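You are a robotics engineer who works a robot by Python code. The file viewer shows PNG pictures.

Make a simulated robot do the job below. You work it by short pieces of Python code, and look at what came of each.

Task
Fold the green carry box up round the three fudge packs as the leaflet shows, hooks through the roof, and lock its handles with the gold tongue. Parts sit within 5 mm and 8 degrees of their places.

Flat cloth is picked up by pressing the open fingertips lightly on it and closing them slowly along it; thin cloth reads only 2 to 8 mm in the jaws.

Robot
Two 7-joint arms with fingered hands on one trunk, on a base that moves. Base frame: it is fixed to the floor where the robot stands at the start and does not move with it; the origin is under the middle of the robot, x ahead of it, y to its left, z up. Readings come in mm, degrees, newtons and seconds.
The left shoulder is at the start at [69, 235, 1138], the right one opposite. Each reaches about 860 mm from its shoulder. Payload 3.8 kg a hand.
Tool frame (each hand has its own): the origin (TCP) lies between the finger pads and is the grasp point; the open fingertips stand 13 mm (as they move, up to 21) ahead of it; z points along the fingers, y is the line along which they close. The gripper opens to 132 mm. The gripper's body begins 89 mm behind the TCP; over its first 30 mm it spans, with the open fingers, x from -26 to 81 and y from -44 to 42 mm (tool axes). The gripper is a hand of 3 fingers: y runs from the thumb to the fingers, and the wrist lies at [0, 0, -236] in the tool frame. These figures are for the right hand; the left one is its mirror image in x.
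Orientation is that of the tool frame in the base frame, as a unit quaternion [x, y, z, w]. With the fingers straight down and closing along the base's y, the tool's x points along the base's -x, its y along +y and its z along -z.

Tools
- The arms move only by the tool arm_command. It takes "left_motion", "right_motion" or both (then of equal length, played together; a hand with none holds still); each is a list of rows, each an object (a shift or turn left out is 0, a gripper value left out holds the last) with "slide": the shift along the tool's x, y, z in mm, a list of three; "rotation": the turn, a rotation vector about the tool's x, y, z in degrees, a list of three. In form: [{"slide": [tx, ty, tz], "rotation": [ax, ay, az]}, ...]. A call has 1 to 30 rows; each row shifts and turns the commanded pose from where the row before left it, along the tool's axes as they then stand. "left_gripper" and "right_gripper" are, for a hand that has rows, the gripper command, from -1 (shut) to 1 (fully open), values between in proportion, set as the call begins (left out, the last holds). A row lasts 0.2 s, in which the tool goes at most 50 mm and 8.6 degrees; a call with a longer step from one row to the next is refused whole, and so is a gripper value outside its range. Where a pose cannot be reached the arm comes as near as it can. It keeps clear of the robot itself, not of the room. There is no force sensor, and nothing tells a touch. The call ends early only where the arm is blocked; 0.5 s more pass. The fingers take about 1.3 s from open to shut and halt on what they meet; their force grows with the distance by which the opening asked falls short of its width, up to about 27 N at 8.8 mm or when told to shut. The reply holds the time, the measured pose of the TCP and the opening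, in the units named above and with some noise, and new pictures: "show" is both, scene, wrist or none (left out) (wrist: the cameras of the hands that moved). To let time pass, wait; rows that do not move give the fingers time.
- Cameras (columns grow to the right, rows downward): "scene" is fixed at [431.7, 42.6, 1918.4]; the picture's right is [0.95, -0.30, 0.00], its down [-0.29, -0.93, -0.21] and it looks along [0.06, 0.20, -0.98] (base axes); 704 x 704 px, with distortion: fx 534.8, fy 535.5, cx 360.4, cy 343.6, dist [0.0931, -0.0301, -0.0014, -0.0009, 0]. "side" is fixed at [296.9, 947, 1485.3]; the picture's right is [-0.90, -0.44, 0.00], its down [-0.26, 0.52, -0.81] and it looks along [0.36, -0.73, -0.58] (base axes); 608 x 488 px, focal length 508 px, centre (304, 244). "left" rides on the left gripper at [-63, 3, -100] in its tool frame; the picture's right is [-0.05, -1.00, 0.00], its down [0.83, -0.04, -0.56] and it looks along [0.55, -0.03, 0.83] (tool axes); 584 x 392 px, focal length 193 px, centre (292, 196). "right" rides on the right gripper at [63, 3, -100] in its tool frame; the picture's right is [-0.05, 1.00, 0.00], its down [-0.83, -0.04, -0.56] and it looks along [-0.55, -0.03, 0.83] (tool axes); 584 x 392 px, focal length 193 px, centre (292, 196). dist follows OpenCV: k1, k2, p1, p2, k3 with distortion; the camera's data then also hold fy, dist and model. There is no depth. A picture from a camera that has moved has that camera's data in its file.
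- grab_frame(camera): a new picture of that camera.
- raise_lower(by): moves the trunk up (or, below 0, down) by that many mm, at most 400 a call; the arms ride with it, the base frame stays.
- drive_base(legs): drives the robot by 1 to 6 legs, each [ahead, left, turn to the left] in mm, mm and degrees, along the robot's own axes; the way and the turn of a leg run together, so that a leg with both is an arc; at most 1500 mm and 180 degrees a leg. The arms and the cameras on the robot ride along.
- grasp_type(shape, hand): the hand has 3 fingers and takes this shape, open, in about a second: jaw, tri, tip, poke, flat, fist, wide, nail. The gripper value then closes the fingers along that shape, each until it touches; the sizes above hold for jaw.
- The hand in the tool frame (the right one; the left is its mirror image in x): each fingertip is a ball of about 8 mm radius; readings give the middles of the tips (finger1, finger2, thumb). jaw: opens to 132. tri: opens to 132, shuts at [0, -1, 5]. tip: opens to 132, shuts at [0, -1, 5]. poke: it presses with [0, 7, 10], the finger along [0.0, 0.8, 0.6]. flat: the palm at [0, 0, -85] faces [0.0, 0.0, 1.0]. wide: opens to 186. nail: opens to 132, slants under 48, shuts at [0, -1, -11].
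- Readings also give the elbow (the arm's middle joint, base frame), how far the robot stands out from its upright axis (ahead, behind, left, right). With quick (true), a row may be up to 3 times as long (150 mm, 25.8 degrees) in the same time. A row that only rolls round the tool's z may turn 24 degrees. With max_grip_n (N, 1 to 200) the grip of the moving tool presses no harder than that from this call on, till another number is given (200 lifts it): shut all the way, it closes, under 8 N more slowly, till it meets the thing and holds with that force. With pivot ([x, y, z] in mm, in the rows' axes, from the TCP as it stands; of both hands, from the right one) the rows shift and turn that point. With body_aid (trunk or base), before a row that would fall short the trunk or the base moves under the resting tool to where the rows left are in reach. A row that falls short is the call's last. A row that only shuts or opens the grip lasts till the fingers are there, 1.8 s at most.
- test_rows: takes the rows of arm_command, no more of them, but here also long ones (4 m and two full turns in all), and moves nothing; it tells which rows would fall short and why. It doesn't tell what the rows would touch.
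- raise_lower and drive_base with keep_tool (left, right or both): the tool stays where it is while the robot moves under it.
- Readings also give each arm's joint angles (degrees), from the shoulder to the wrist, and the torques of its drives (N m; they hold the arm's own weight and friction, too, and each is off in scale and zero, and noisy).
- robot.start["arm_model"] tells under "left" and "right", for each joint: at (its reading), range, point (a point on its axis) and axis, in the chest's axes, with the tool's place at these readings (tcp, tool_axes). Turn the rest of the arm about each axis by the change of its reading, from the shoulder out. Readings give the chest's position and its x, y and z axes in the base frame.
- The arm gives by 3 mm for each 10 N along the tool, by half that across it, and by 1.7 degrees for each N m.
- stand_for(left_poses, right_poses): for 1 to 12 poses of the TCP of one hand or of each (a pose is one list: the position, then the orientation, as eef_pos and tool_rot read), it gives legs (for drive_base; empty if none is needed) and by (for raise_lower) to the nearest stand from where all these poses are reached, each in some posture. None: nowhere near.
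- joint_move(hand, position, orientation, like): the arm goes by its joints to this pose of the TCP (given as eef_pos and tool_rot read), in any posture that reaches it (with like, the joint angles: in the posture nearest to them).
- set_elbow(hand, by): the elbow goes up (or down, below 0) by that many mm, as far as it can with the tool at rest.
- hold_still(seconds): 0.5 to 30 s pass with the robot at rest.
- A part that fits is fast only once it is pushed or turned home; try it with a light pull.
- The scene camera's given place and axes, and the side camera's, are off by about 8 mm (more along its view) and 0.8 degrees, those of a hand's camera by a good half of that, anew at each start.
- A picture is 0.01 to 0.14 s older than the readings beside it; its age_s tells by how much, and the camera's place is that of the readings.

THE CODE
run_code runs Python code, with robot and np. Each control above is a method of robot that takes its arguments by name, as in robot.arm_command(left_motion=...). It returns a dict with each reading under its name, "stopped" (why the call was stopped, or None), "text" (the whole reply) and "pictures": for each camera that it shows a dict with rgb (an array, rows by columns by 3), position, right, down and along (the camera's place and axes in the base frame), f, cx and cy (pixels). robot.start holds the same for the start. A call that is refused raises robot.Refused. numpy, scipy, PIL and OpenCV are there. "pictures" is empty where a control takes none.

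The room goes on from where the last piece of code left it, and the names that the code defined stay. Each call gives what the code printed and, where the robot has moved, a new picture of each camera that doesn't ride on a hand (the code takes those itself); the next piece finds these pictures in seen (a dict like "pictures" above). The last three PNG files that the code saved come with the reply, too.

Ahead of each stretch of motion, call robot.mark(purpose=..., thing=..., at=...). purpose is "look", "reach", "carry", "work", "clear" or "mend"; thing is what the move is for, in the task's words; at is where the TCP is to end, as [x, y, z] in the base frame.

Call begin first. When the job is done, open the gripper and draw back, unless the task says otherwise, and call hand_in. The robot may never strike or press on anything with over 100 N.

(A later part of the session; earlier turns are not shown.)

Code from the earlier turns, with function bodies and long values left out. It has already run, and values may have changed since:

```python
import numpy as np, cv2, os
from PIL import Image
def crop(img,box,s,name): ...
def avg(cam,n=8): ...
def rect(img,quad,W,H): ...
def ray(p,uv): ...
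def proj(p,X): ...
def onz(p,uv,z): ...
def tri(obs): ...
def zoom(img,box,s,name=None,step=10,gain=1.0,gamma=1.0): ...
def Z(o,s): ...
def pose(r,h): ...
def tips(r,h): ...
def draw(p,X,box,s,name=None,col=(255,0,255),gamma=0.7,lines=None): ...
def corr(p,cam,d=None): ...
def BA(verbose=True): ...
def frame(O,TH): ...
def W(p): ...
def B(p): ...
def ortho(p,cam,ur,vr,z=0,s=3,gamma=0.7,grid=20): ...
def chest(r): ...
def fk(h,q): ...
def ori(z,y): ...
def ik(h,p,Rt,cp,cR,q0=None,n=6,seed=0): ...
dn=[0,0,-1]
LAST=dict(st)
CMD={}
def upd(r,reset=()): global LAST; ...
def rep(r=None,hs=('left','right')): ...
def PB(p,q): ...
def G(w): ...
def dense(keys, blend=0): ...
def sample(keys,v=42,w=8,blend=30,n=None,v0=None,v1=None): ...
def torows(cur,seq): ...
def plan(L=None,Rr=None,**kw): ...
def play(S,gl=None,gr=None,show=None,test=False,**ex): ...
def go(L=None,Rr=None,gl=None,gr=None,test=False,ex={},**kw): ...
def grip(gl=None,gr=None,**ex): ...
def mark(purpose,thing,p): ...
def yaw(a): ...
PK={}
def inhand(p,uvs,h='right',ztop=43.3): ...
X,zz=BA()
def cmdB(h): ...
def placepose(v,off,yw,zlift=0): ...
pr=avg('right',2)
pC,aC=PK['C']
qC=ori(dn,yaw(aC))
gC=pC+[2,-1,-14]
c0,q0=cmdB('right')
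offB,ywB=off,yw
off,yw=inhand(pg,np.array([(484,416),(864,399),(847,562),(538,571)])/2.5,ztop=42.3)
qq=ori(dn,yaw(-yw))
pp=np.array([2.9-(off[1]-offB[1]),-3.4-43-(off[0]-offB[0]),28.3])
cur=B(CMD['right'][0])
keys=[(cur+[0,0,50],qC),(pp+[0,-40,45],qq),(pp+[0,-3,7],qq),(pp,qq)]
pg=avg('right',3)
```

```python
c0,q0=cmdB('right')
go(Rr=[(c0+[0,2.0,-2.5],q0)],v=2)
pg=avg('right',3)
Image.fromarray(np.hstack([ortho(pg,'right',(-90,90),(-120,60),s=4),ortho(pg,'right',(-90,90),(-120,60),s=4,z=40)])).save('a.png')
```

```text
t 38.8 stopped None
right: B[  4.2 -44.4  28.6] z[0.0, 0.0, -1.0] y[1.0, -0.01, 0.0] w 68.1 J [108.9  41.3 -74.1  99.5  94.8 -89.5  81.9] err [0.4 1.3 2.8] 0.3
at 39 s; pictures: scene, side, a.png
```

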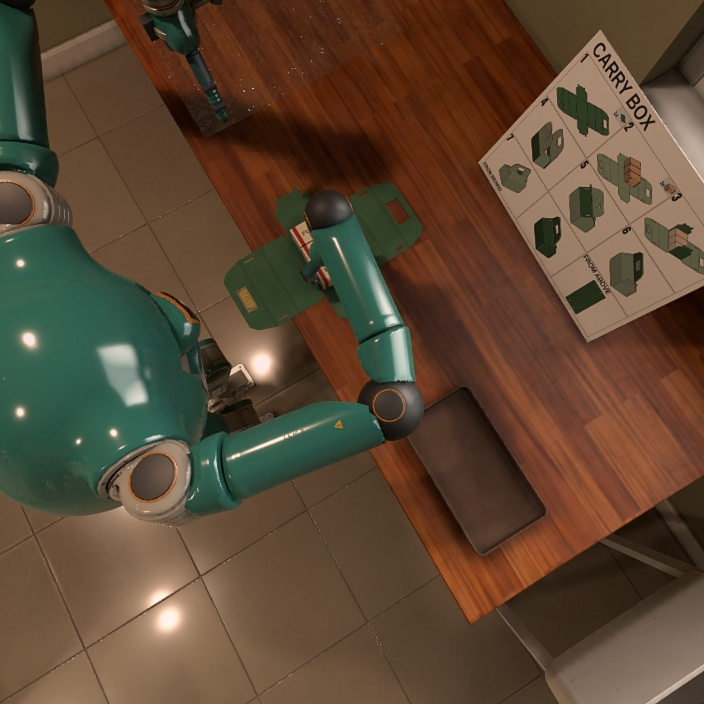

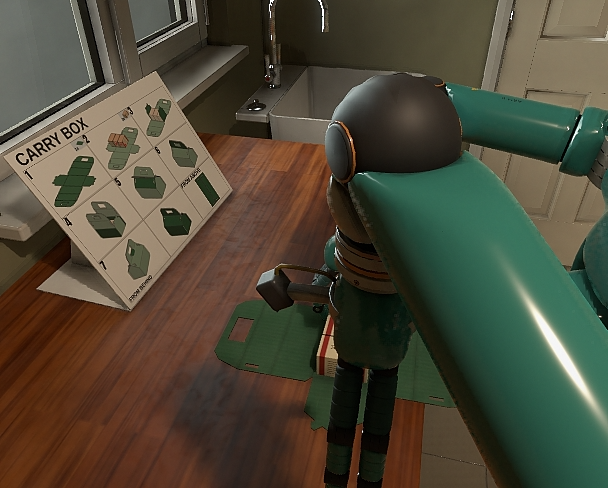

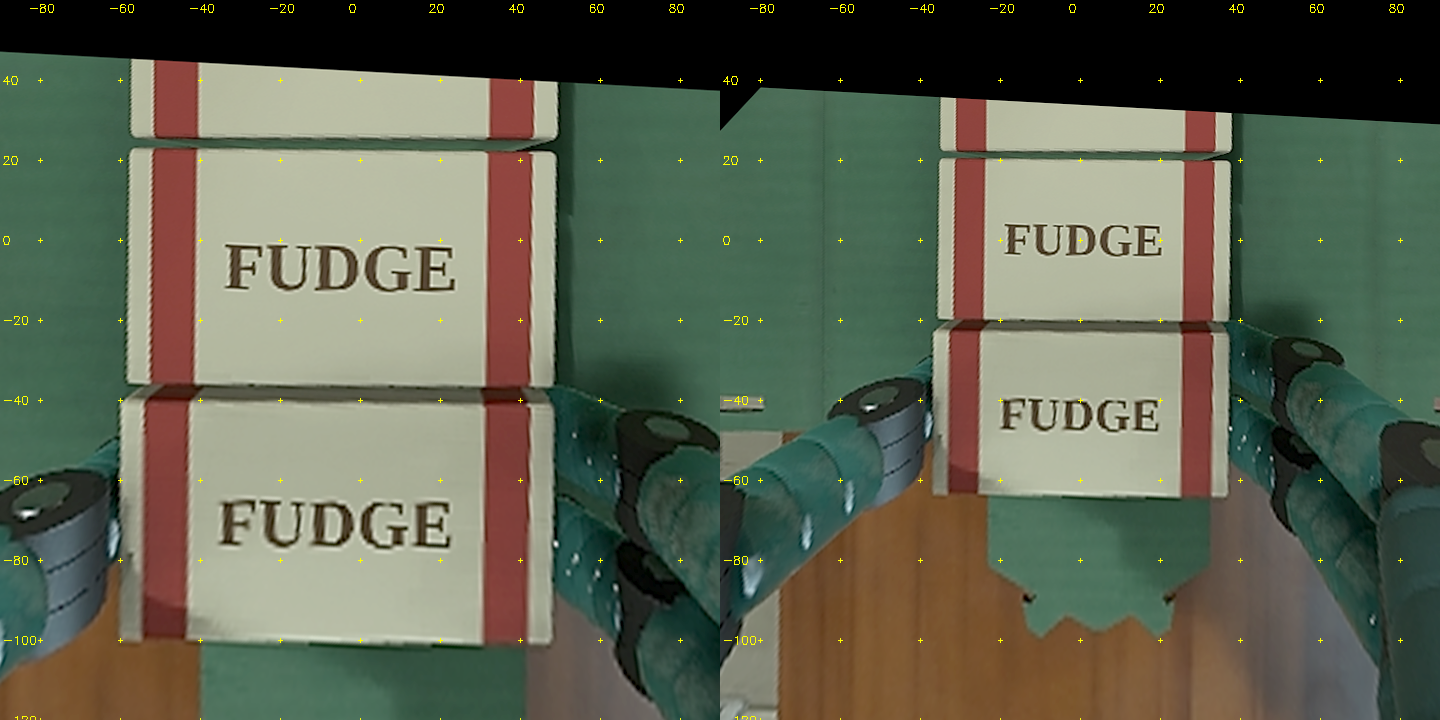

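```python
mark('clear','third fudge pack',[0,-150,70])
grip(gr=98)
qV=ori(dn,[0,1,0])
c0,q0=cmdB('right')
go(Rr=[(c0+[0,0,45],q0),([0,-150,75],qV)],v0=15,blend=20)
r=upd(robot.grasp_type(shape='nail',hand='right')); 
r=upd(robot.grasp_type(shape='nail',hand='left')); print(r['text'])
mark('reach','end walls of the carry box',[0,150,40])
go(L=[([0,160,80],qV),([0,150,40],qV)],Rr=[([0,-150,40],qV)],gl=44,gr=44,v1=8)
print(LAST['left_fingertips'],LAST['right_fingertips'])
S3={c:avg(c,4) for c in ['left','right','side']}
Image.fromarray(np.vstack([draw(corr(S3[c],c),tips(LAST,c),(0,0,584,392),2) for c in ['left','right']])).save('a.png')
draw(corr(S3['side'],'side'),np.vstack([tips(LAST,'left'),tips(LAST,'right')]),(260,200,440,450),5,'b.png')
```

```text
t 40.2 stopped None
right: B[  4.3 -44.2  28.8] z[0.0, 0.0, -1.0] y[1.0, -0.01, 0.0] w 97.3 J [108.9  41.3 -74.   99.5  94.9 -89.5  81.9] err [0.5 1.5 3. ] 0.3
t 43.2 stopped None
right: B[   1.2 -150.4   74. ] z[0.0, -0.0, -1.0] y[-0.0, 1.0, -0.0] w 97.4 J [104.7  58.1 -64.  109.2  98.6 -97.4 -14.9] err [ 1.2 -0.4 -1. ] 0.2
time_s: 45.0
left_eef_pos: [369.4, 692.2, 1134.1]
left_tool_rot: [-0.115, 0.993, 0.0, 0.0]
left_gripper_width: 131.9
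left_shape: nail
left_fingertips: [[-11.3, 75.0, 4.2], [12.8, 74.5, 4.9], [0.2, -75.1, 4.2]]
left_joint angles: [107.1, 88.7, -48.0, 108.0, -64.1, 115.4, -36.7]
left_joint torques: [10.63, 3.6, 5.33, -2.15, -0.12, -0.07, 0.08]
left_elbow: [150.6, 841.1, 1230.1]
right_eef_pos: [515.6, 287.2, 977.9]
right_tool_rot: [-0.115, 0.993, -0.003, 0.001]
right_gripper_width: 131.8
right_shape: nail
right_fingertips: [[11.8, 73.9, 5.2], [-11.0, 73.4, 5.0], [0.4, -75.4, 4.2]]
right_joint angles: [104.8, 58.1, -64.0, 109.2, 98.6, -97.4, -14.7]
right_joint torques: [15.2, 4.29, 7.34, -1.52, 0.34, -0.27, -0.05]
right_elbow: [474.2, -7.3, 1175.3]
trunk travel left (down, up): [-425.0, 57.0]
robot x, y, heading: [47.7, 301.5, 13.0]
stands out: [496.0, 280.0, 573.0, 457.0]
chest position: [71.3, 304.6, 1126.1]
chest axes: [[0.9139, 0.2132, -0.3455], [-0.2272, 0.9738, 0.0], [0.3364, 0.0785, 0.9384]]
t 47.1 stopped None
left: B[  0.7 150.2  38.4] z[0.0, 0.0, -1.0] y[0.0, 1.0, 0.0] w 46.8 J [ 96.7  68.  -64.  113.8 -84.3  93.  -21.9] err [ 0.7  0.2 -1.6] 0.2
right: B[   0.6 -149.6   41.6] z[0.0, -0.01, -1.0] y[0.0, 1.0, -0.01] w 46.9 J [101.   57.2 -65.9 110.   94.7 -94.4 -14.6] err [0.6 0.4 1.6] 0.4
[[-11.9, 30.1, -10.0], [12.2, 29.7, -10.4], [-0.1, -32.0, -11.1]] [[12.4, 30.4, -10.2], [-12.1, 29.1, -10.7], [0.0, -33.0, -9.8]]
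at 47 s; pictures: scene, side, a.png, b.png
```

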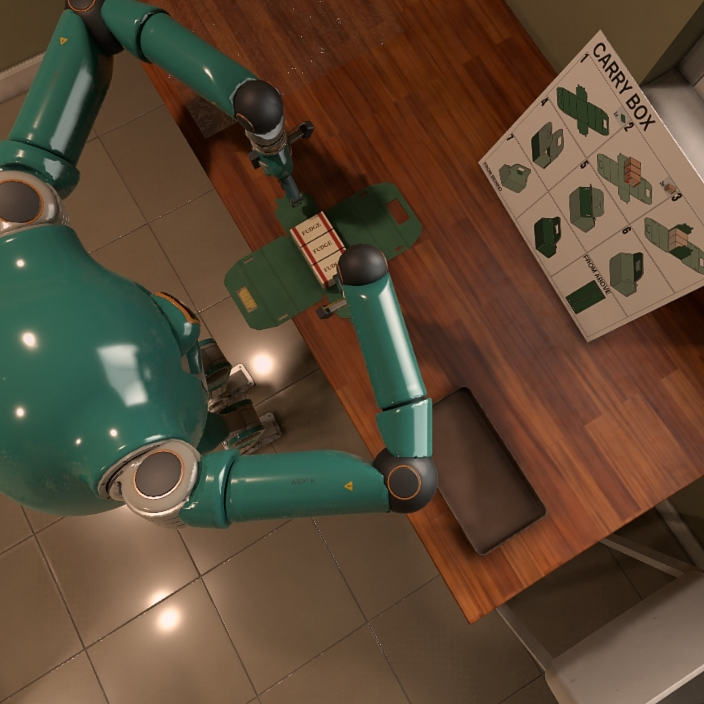

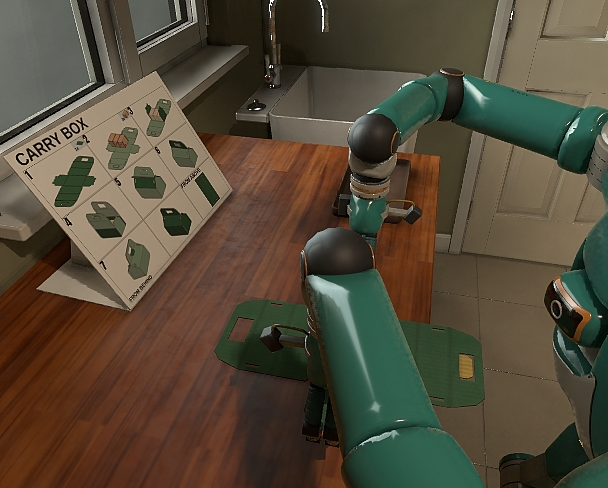

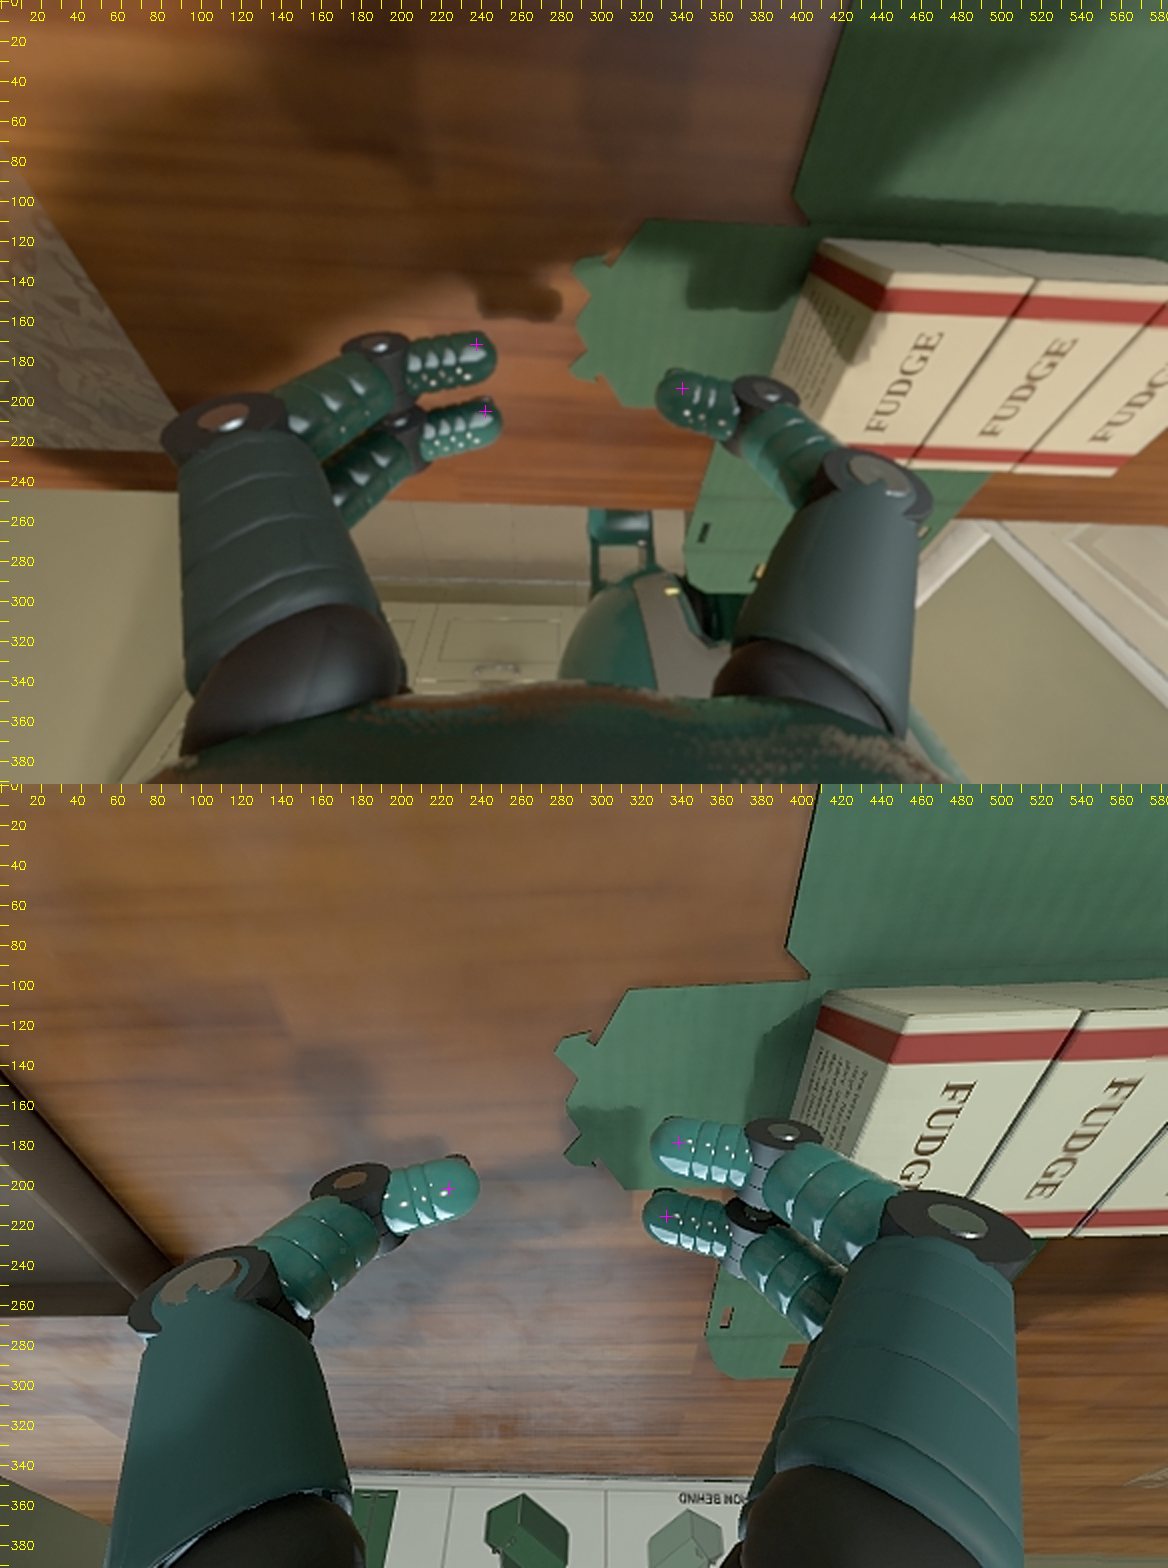

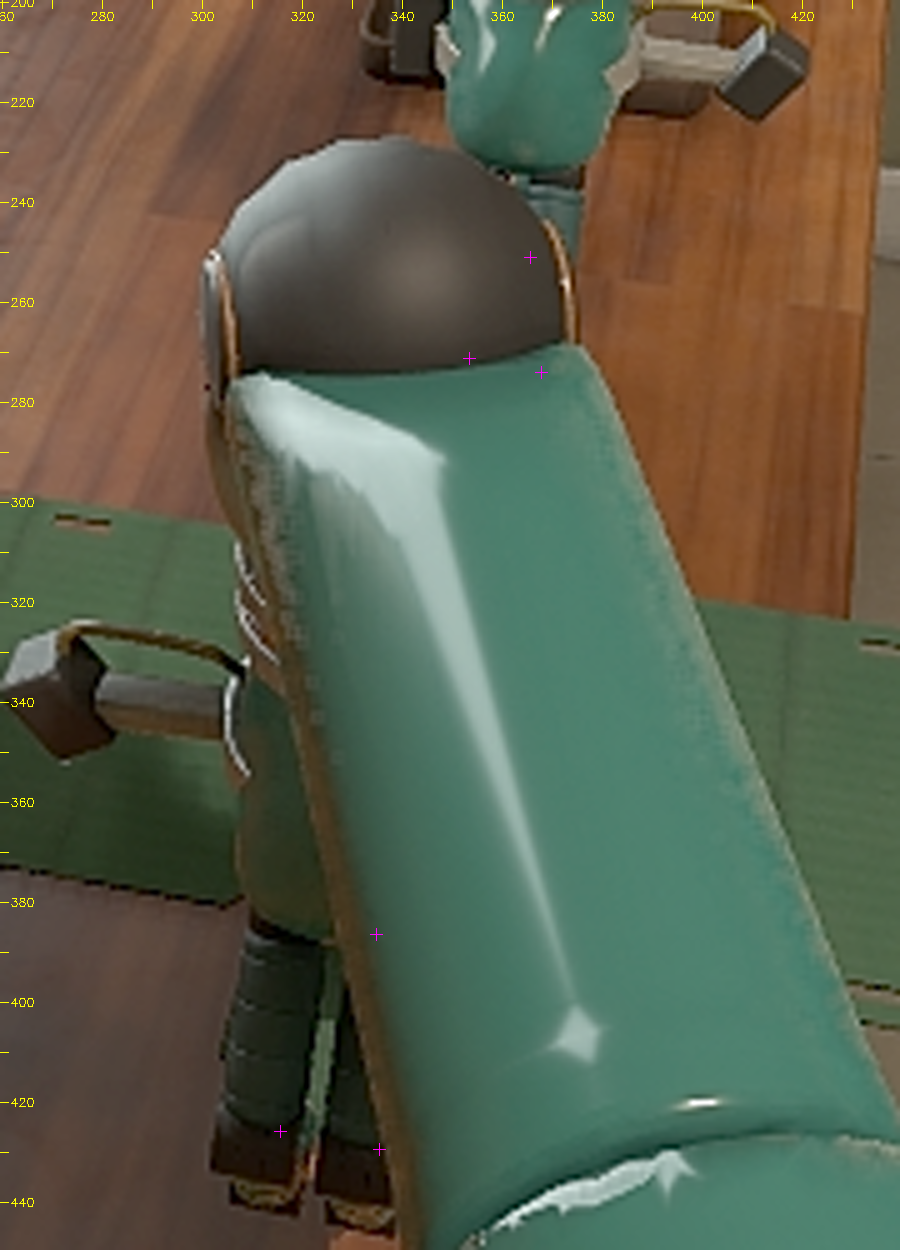

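```python
def toolplane(p,h,r,x0,yr,zr,s=8,gamma=0.7):
    tp,tq=pose(r,h); ys=np.arange(yr[0],yr[1],1/s); zs=np.arange(zr[0],zr[1],1/s); Y,Zz=np.meshgrid(ys,zs)
    uv=proj(corr(p,h),tp+tq.apply(np.stack([np.full(Y.size,x0),Y.ravel(),Zz.ravel()],1)))-0.5
    im=cv2.remap(p['rgb'],uv[:,0].reshape(Y.shape).astype(np.float32),uv[:,1].reshape(Y.shape).astype(np.float32),cv2.INTER_CUBIC)
    im=((im/255.)**gamma*255).astype(np.uint8)
    for y in range(-(-yr[0]//10)*10,yr[1],10):
        for z in range(-(-zr[0]//10)*10,zr[1],10): cv2.drawMarker(im,(int((y-yr[0])*s),int((z-zr[0])*s)),(255,255,0),cv2.MARKER_CROSS,4,1)
        cv2.putText(im,str(y),(int((y-yr[0])*s)-12,12),0,0.4,(255,255,0),1)
    for z in range(-(-zr[0]//10)*10,zr[1],10): cv2.putText(im,str(z),(2,int((z-zr[0])*s)+4),0,0.4,(255,255,0),1)
    return im
Image.fromarray(np.hstack([toolplane(S3['right'],'right',LAST,9,(-90,0),(-70,30)),toolplane(S3['right'],'right',LAST,21,(0,90),(-70,30))])).save('a.png')
Image.fromarray(np.vstack([zoom(S3['right']['rgb'],(140,150,420,250),5,gamma=.7),zoom(S3['left']['rgb'],(140,150,420,250),5,gamma=.7)])).save('b.png')
Image.fromarray(np.hstack([ortho(S3['left'],'left',(-80,80),(30,190),s=4.5),ortho(S3['right'],'right',(-80,80),(-190,-30),s=4.5)])).save('c.png')
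```

```text
at 47 s; pictures: a.png, b.png, c.png
```

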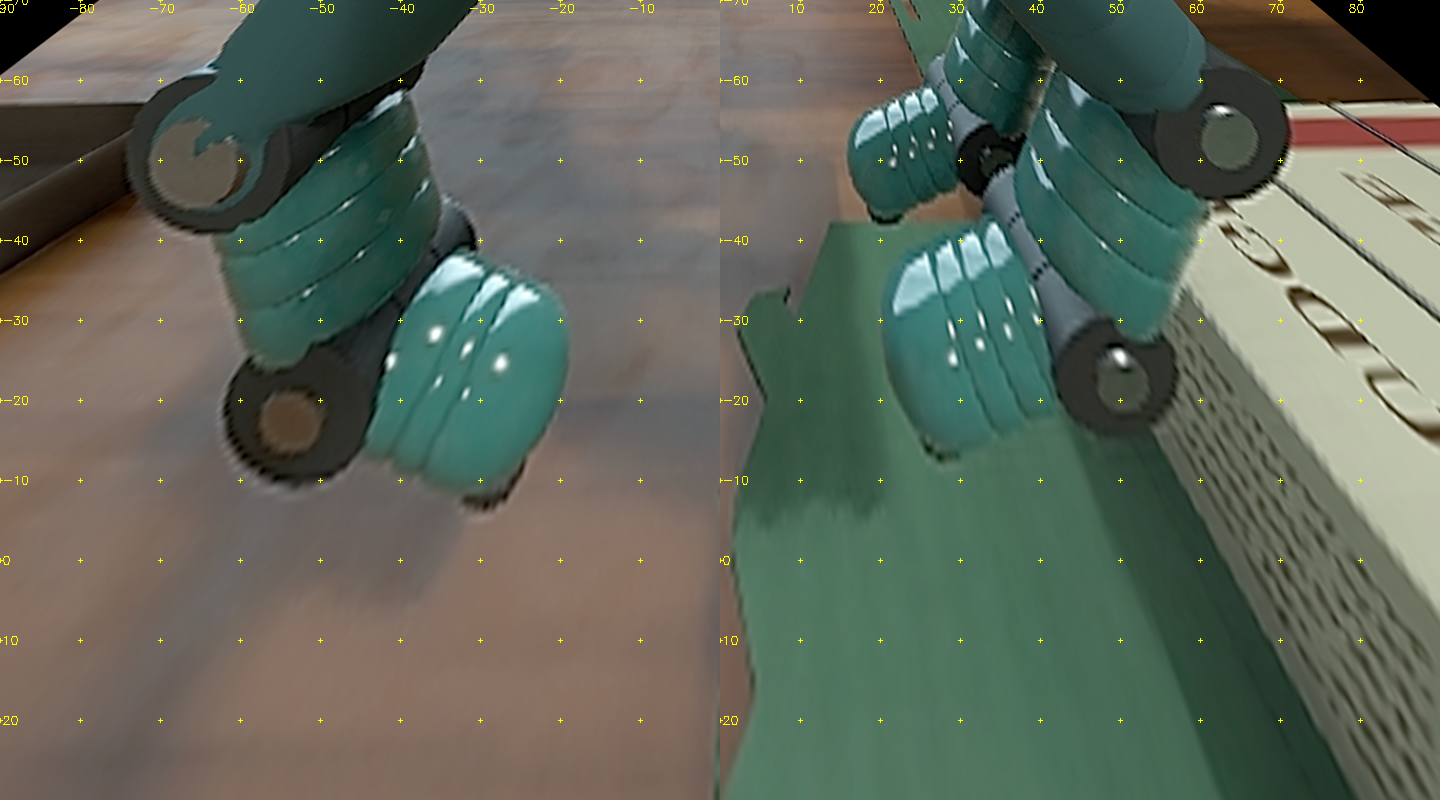

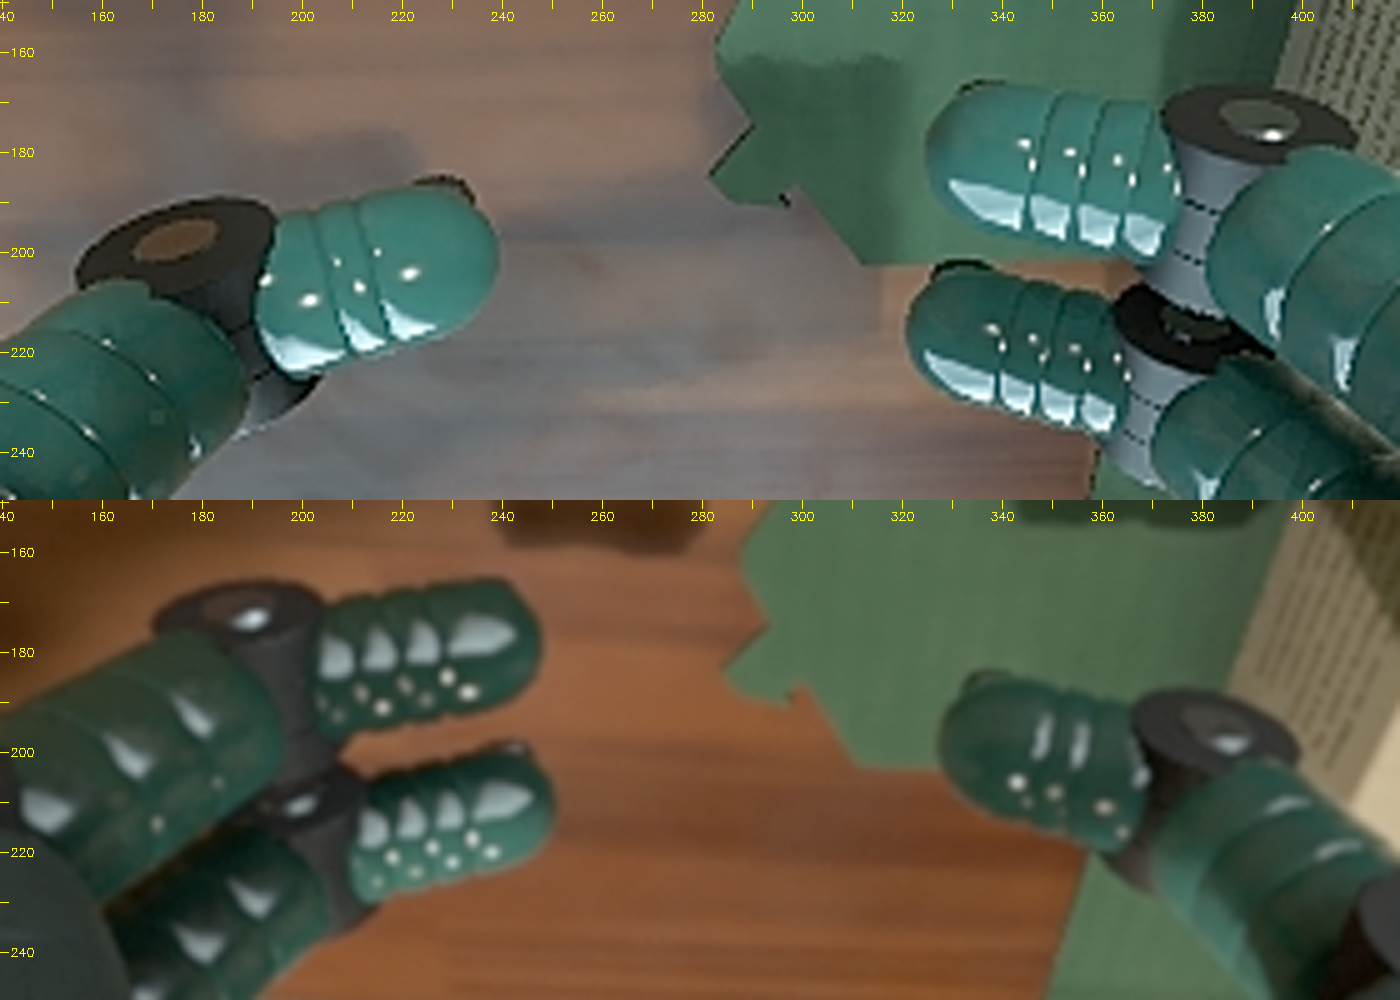

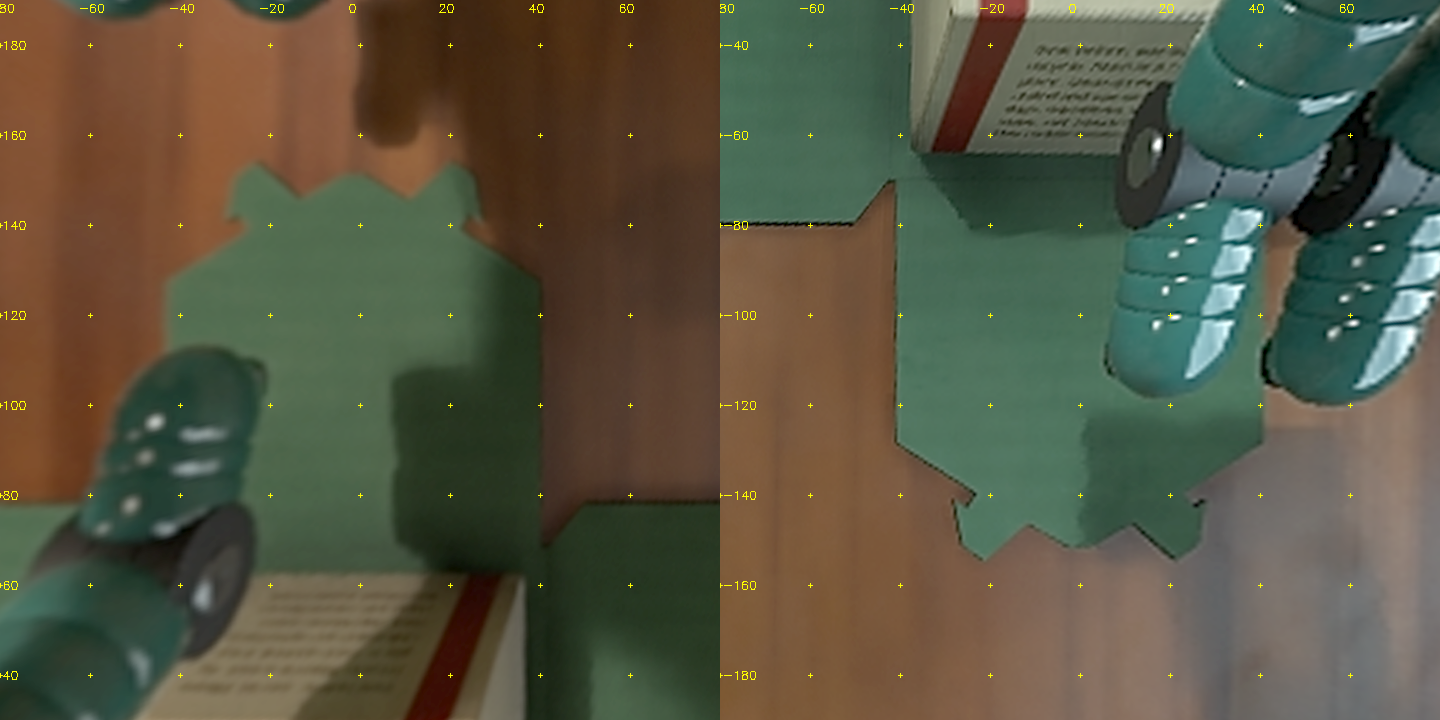

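```python
def tilt(h,t):
    s=1 if h=='left' else -1; t=np.radians(t)
    return ori([0,-s*np.sin(t),-np.cos(t)],[0,np.cos(t),-s*np.sin(t)])
NAIL={'left':np.array([0,27,1.1]),'right':np.array([0,-29,1.0])}
def at(pt,q,loc): return (np.array(pt,float)-q.apply(loc),q)
def nailB(h,r=None):
    p,q=pose(r or LAST,h); return B(p+q.apply(NAIL[h]))
def st2():
    for h in ('left','right'): print(h,'nail',nailB(h),'tips',LAST[h+'_fingertips'],'tq',LAST[h+'_joint torques'])
qL,qR=tilt('left',13),tilt('right',13)
go(L=[at([0,160,3],qL,NAIL['left'])],Rr=[at([0,-162,3],qR,NAIL['right'])],v=14,v1=4); st2()
go(L=[at([0,160,-3],qL,NAIL['left'])],Rr=[at([0,-162,-3],qR,NAIL['right'])],v=2); st2()
S4={c:avg(c,3) for c in ['left','right']}
Image.fromarray(np.vstack([zoom(S4[c]['rgb'],(140,110,420,250),5,gamma=.7) for c in ['left','right']])).save('a.png')
```

```text
t 48.5 stopped None
left: B[  0.7 133.8  10.6] z[0.0, -0.23, -0.97] y[0.0, 0.97, -0.23] w 41.8 J [ 88.1  71.8 -60.2 115.1 -82.8  79.9 -26.7] err [ 0.7 -0.1  0.4] 0.1
right: B[   1.6 -132.6   11.9] z[0.0, 0.22, -0.97] y[0.0, 0.97, 0.22] w 42.4 J [ 93.5  61.5 -63.4 112.6  94.4 -80.8 -18.6] err [1.6 1.4 1.4] 0.2
left nail [  0.8 159.9   3.4] tips [[-12.4, 30.3, -10.6], [12.3, 30.1, -11.6], [0.0, -31.2, -12.1]] tq [13.29, 6.61, 6.48, -0.13, -0.07, -0.27, 0.03]
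right nail [   1.5 -160.7    4.4] tips [[11.9, 30.1, -11.3], [-12.2, 30.4, -10.6], [-0.7, -31.3, -12.0]] tq [15.19, 4.32, 7.47, -0.84, 0.34, -0.12, 0.0]
t 49.6 stopped None
left: B[ -0.5 134.    4.4] z[0.0, -0.23, -0.97] y[0.0, 0.97, -0.23] w 41.8 J [ 87.4  71.7 -60.5 115.3 -83.5  79.3 -26.7] err [-0.5  0.1  0.2] 0.1
right: B[   1.3 -132.8    6.6] z[0.0, 0.22, -0.98] y[0.0, 0.98, 0.22] w 42.4 J [ 92.9  61.5 -63.7 112.8  93.8 -80.3 -18.7] err [1.3 1.1 2.1] 0.3
left nail [ -0.5 160.1  -2.8] tips [[-12.4, 30.3, -10.6], [12.3, 30.1, -11.6], [0.0, -31.2, -12.1]] tq [14.09, 5.74, 6.42, -0.59, -0.1, -0.15, 0.07]
right nail [   1.2 -160.9   -0.8] tips [[11.9, 30.1, -11.3], [-12.2, 30.4, -10.6], [-0.7, -31.3, -12.0]] tq [14.8, 5.24, 7.55, -0.61, 0.43, -0.08, -0.04]
at 50 s; pictures: scene, side, a.png
```

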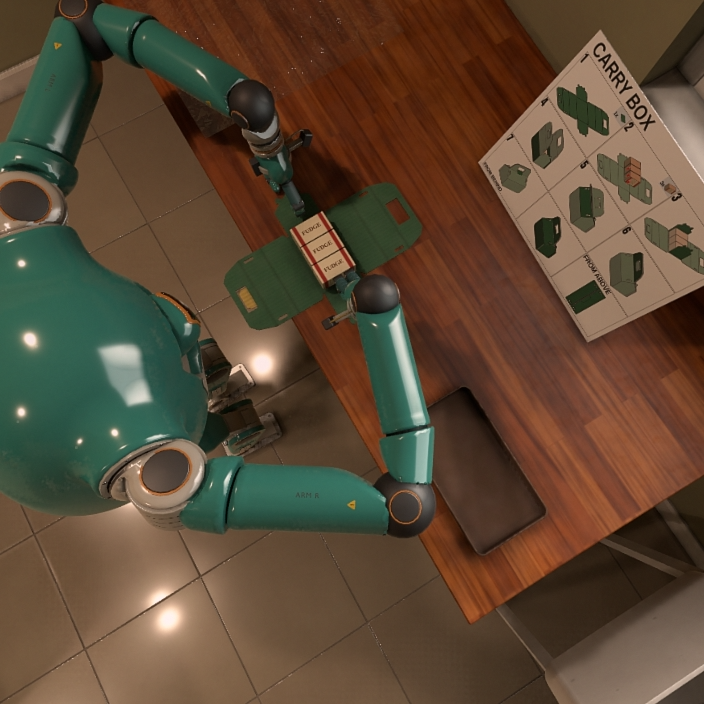

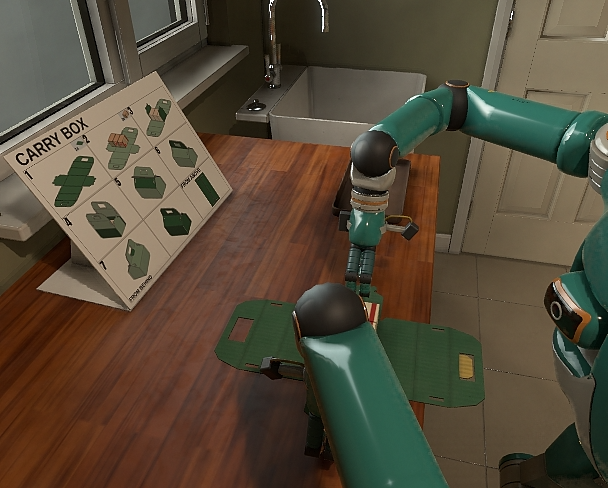

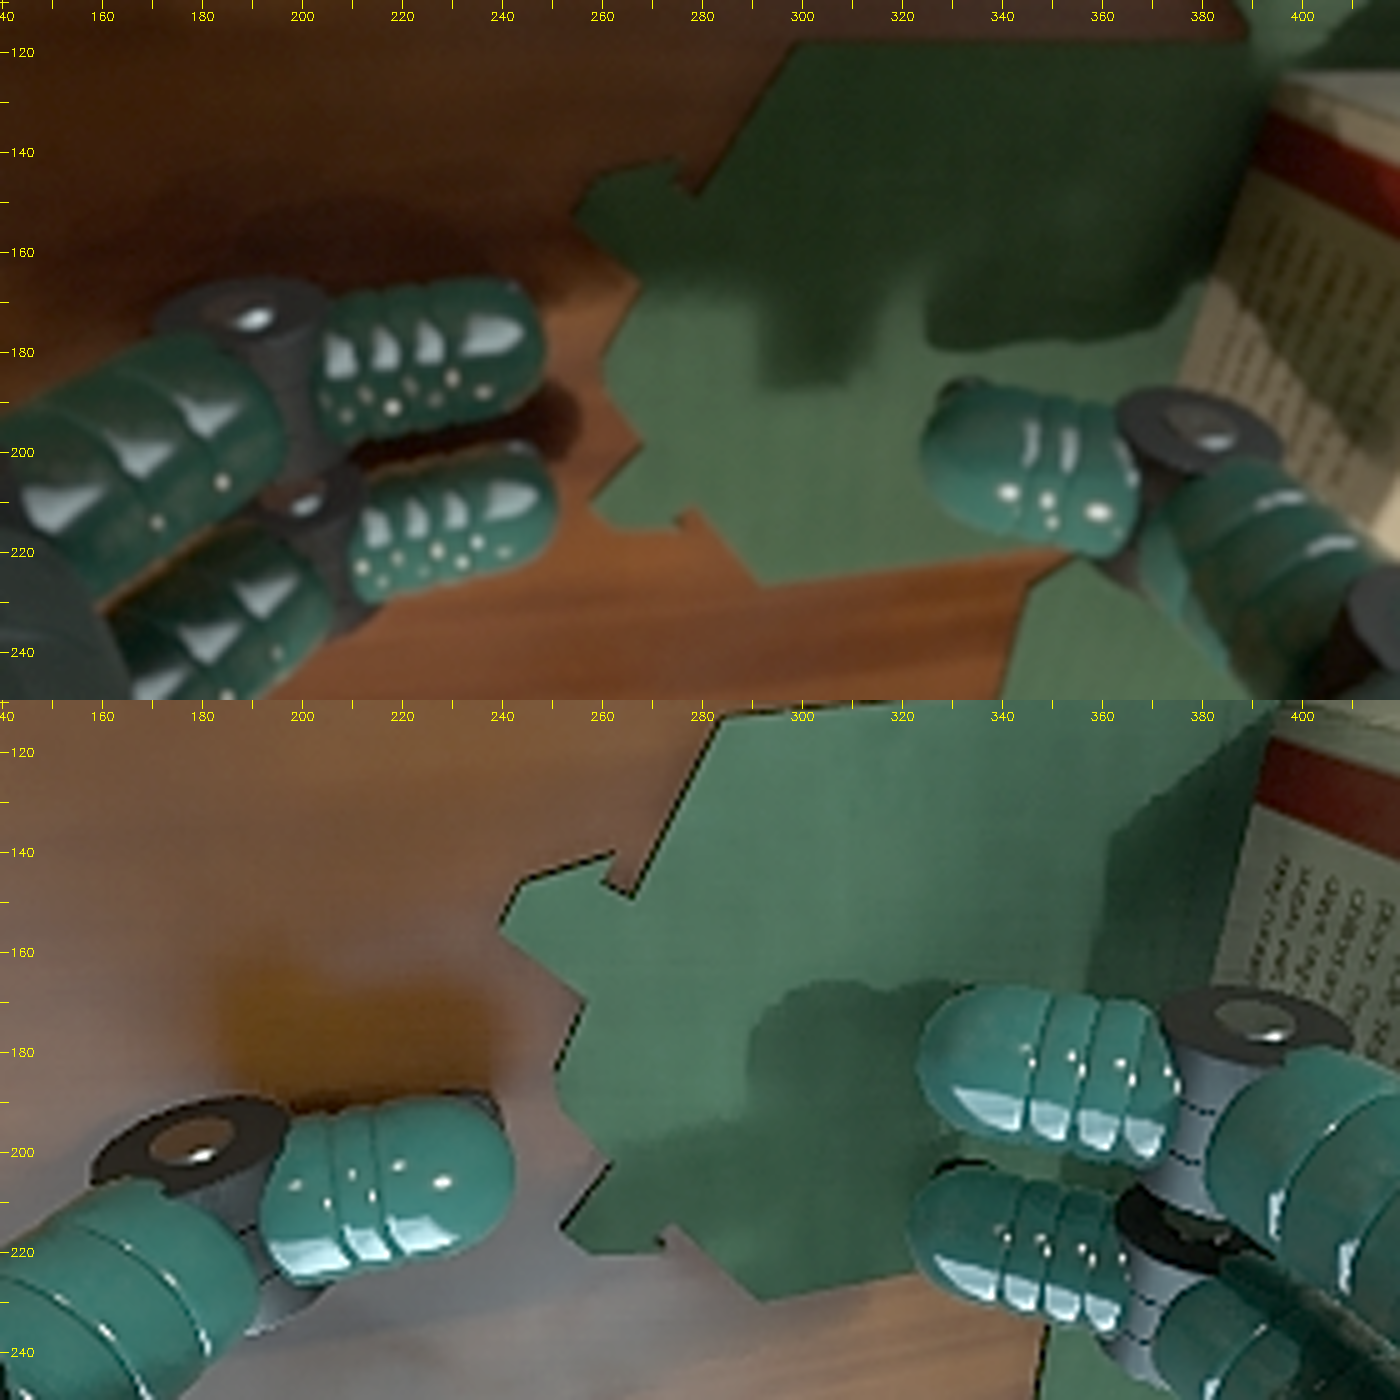

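```python
NAIL={'left':np.array([0,27,0.0]),'right':np.array([0,-27.3,-1.0])}
def nudge(dl=None,dr=None,**kw):
    L=None if dl is None else [(cmdB('left')[0]+dl,cmdB('left')[1])]
    Rr=None if dr is None else [(cmdB('right')[0]+dr,cmdB('right')[1])]
    return go(L=L,Rr=Rr,**kw)
nudge([0,-1,-3],[-1,1,-5],v=2); st2()
S4={c:avg(c,3) for c in ['left','right']}
Image.fromarray(np.vstack([zoom(S4[c]['rgb'],(140,110,420,250),5,gamma=.7) for c in ['left','right']])).save('a.png')
```

```text
t 50.5 stopped None
left: B[  0.2 132.4   3.5] z[0.0, -0.23, -0.97] y[0.0, 0.97, -0.23] w 41.8 J [ 87.2  71.5 -60.6 115.4 -84.   79.1 -26.5] err [ 0.2 -0.5  2.3] 0.1
right: B[  -1.4 -130.8    0.8] z[0.0, 0.22, -0.98] y[0.0, 0.98, 0.22] w 42.4 J [ 92.3  61.3 -64.  113.1  93.1 -79.9 -18.4] err [-0.4  2.2  1.3] 0.3
left nail [  0.2 158.7  -2.6] tips [[-12.4, 30.3, -10.6], [12.3, 30.1, -11.6], [0.0, -31.2, -12.1]] tq [13.41, 6.79, 6.45, 0.03, -0.09, -0.29, 0.1]
right nail [  -1.5 -157.6   -4.3] tips [[11.9, 30.1, -11.3], [-12.2, 30.4, -10.6], [-0.7, -31.3, -12.0]] tq [14.21, 4.46, 7.45, -0.49, 0.4, -0.03, -0.1]
at 51 s; pictures: scene, side, a.png
```

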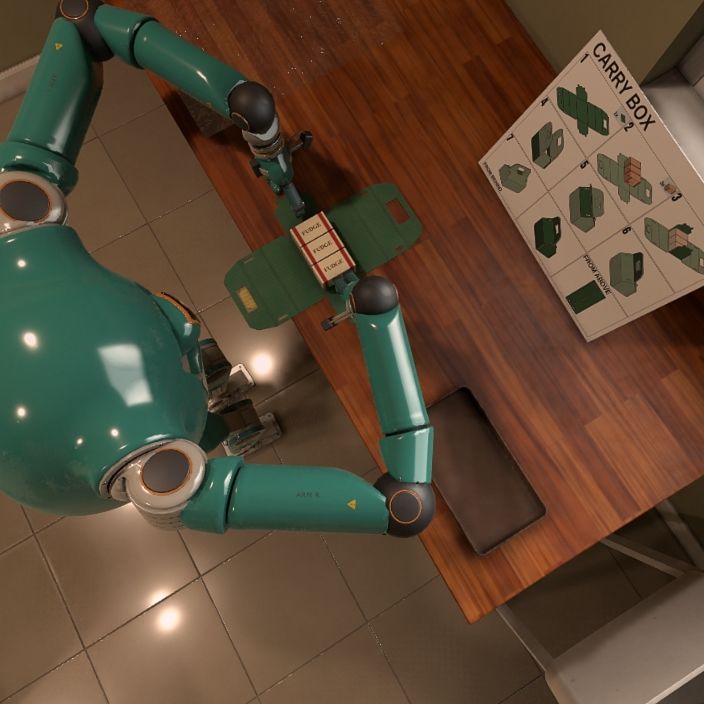

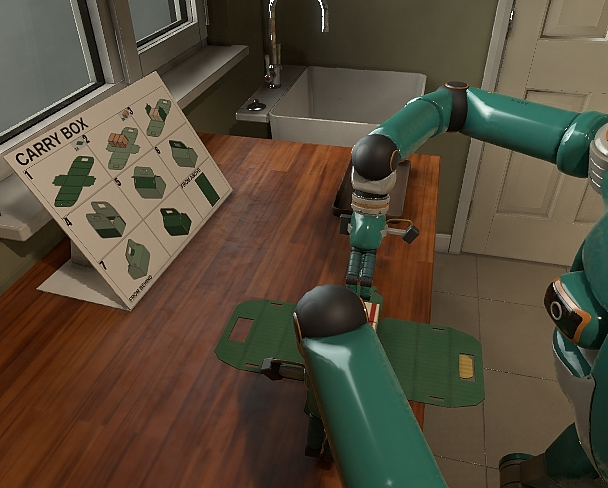

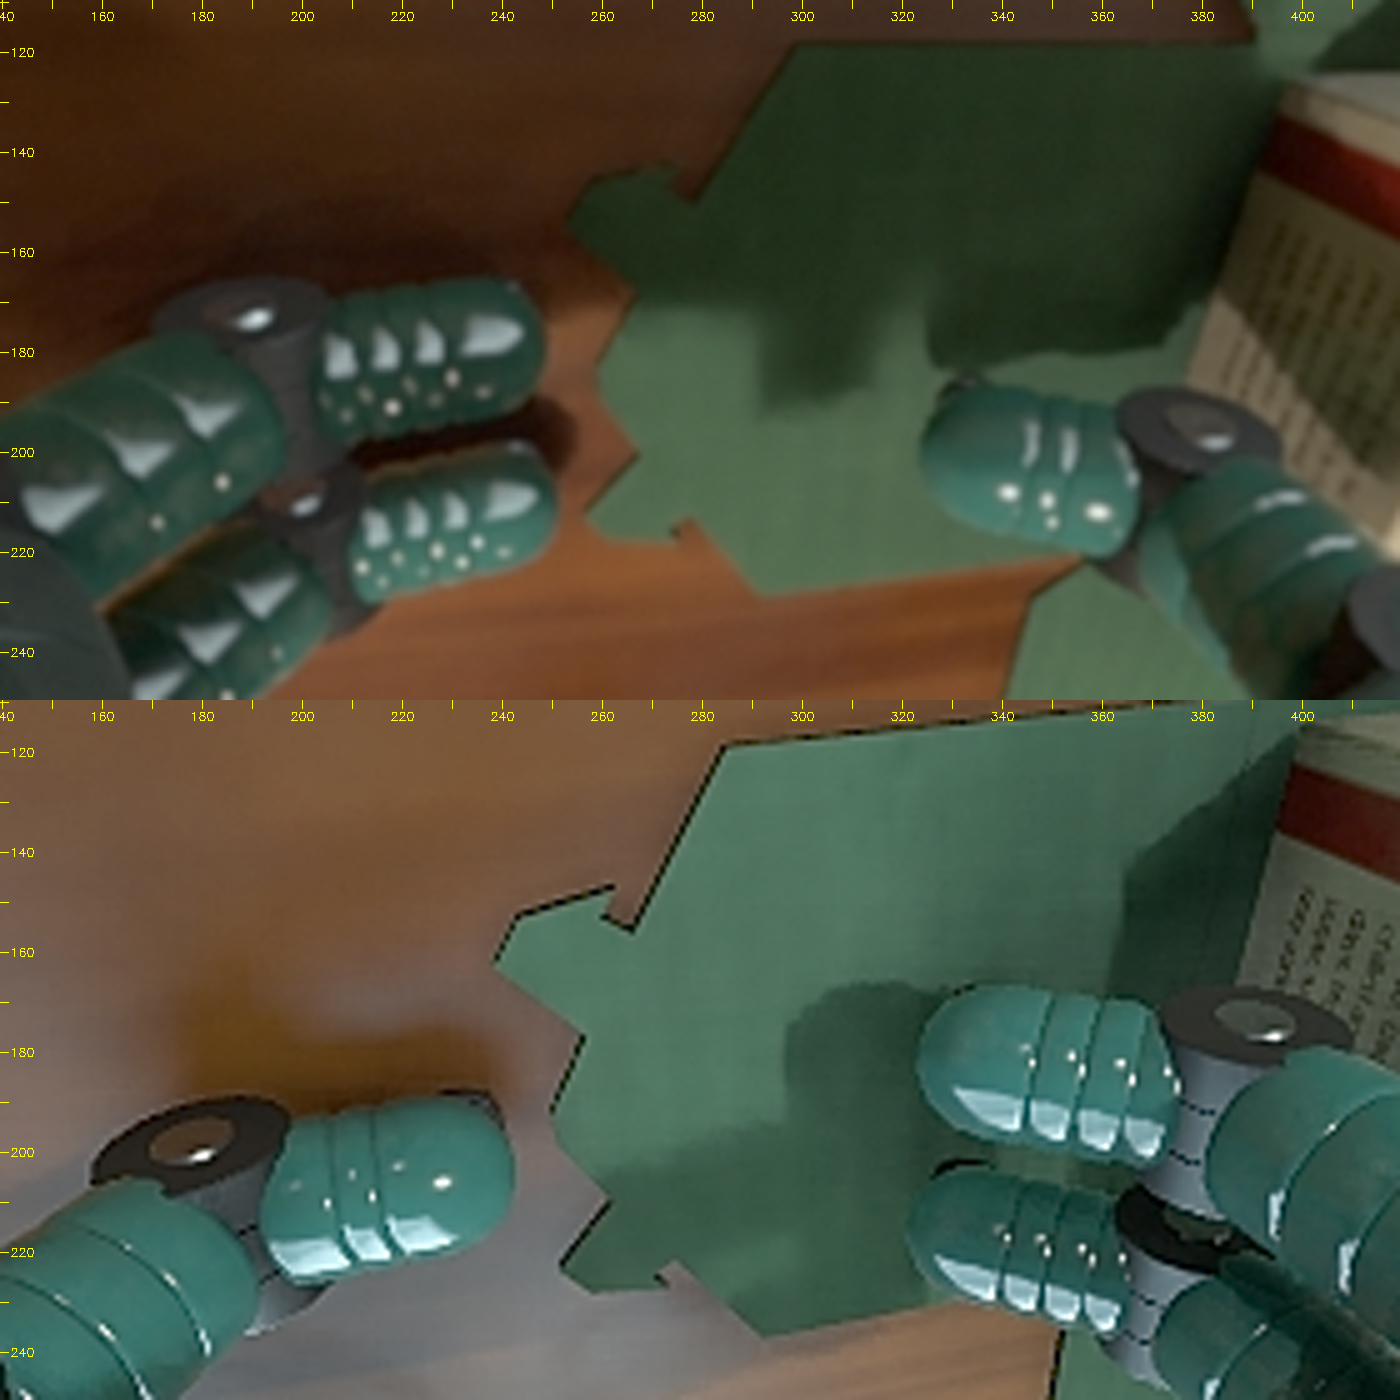

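```python
nudge([0,0,-3],[0,0,-3],v=1.5); st2()
S4={c:avg(c,3) for c in ['left','right']}
Image.fromarray(np.vstack([zoom(S4[c]['rgb'],(140,110,420,250),5,gamma=.7) for c in ['left','right']])).save('a.png')
Image.fromarray(np.hstack([ortho(S4['left'],'left',(-80,80),(30,190),s=4.5),ortho(S4['right'],'right',(-80,80),(-190,-30),s=4.5)])).save('c.png')
```

```text
t 51.1 stopped None
left: B[  0.2 131.9  -1. ] z[0.0, -0.23, -0.97] y[0.0, 0.97, -0.23] w 41.8 J [ 87.   71.4 -60.7 115.4 -84.2  79.  -26.6] err [ 0.2 -1.   0.8] 0.2
right: B[  -1.  -132.5   -0.9] z[0.0, 0.22, -0.98] y[-0.0, 0.98, 0.22] w 42.5 J [ 92.2  61.2 -64.1 113.1  92.9 -79.8 -18.4] err [-0.   0.5  2.6] 0.3
left nail [  0.2 158.2  -7.1] tips [[-12.4, 30.3, -10.6], [12.3, 30.1, -11.6], [0.0, -31.2, -12.1]] tq [12.33, 5.44, 5.48, -0.43, -0.13, -0.27, 0.05]
right nail [  -1.  -159.3   -6. ] tips [[11.9, 30.1, -11.3], [-12.2, 30.4, -10.6], [-0.5, -29.7, -11.3]] tq [13.28, 3.57, 6.08, -0.92, 0.33, -0.11, -0.05]
at 51 s; pictures: scene, side, a.png, c.png
```

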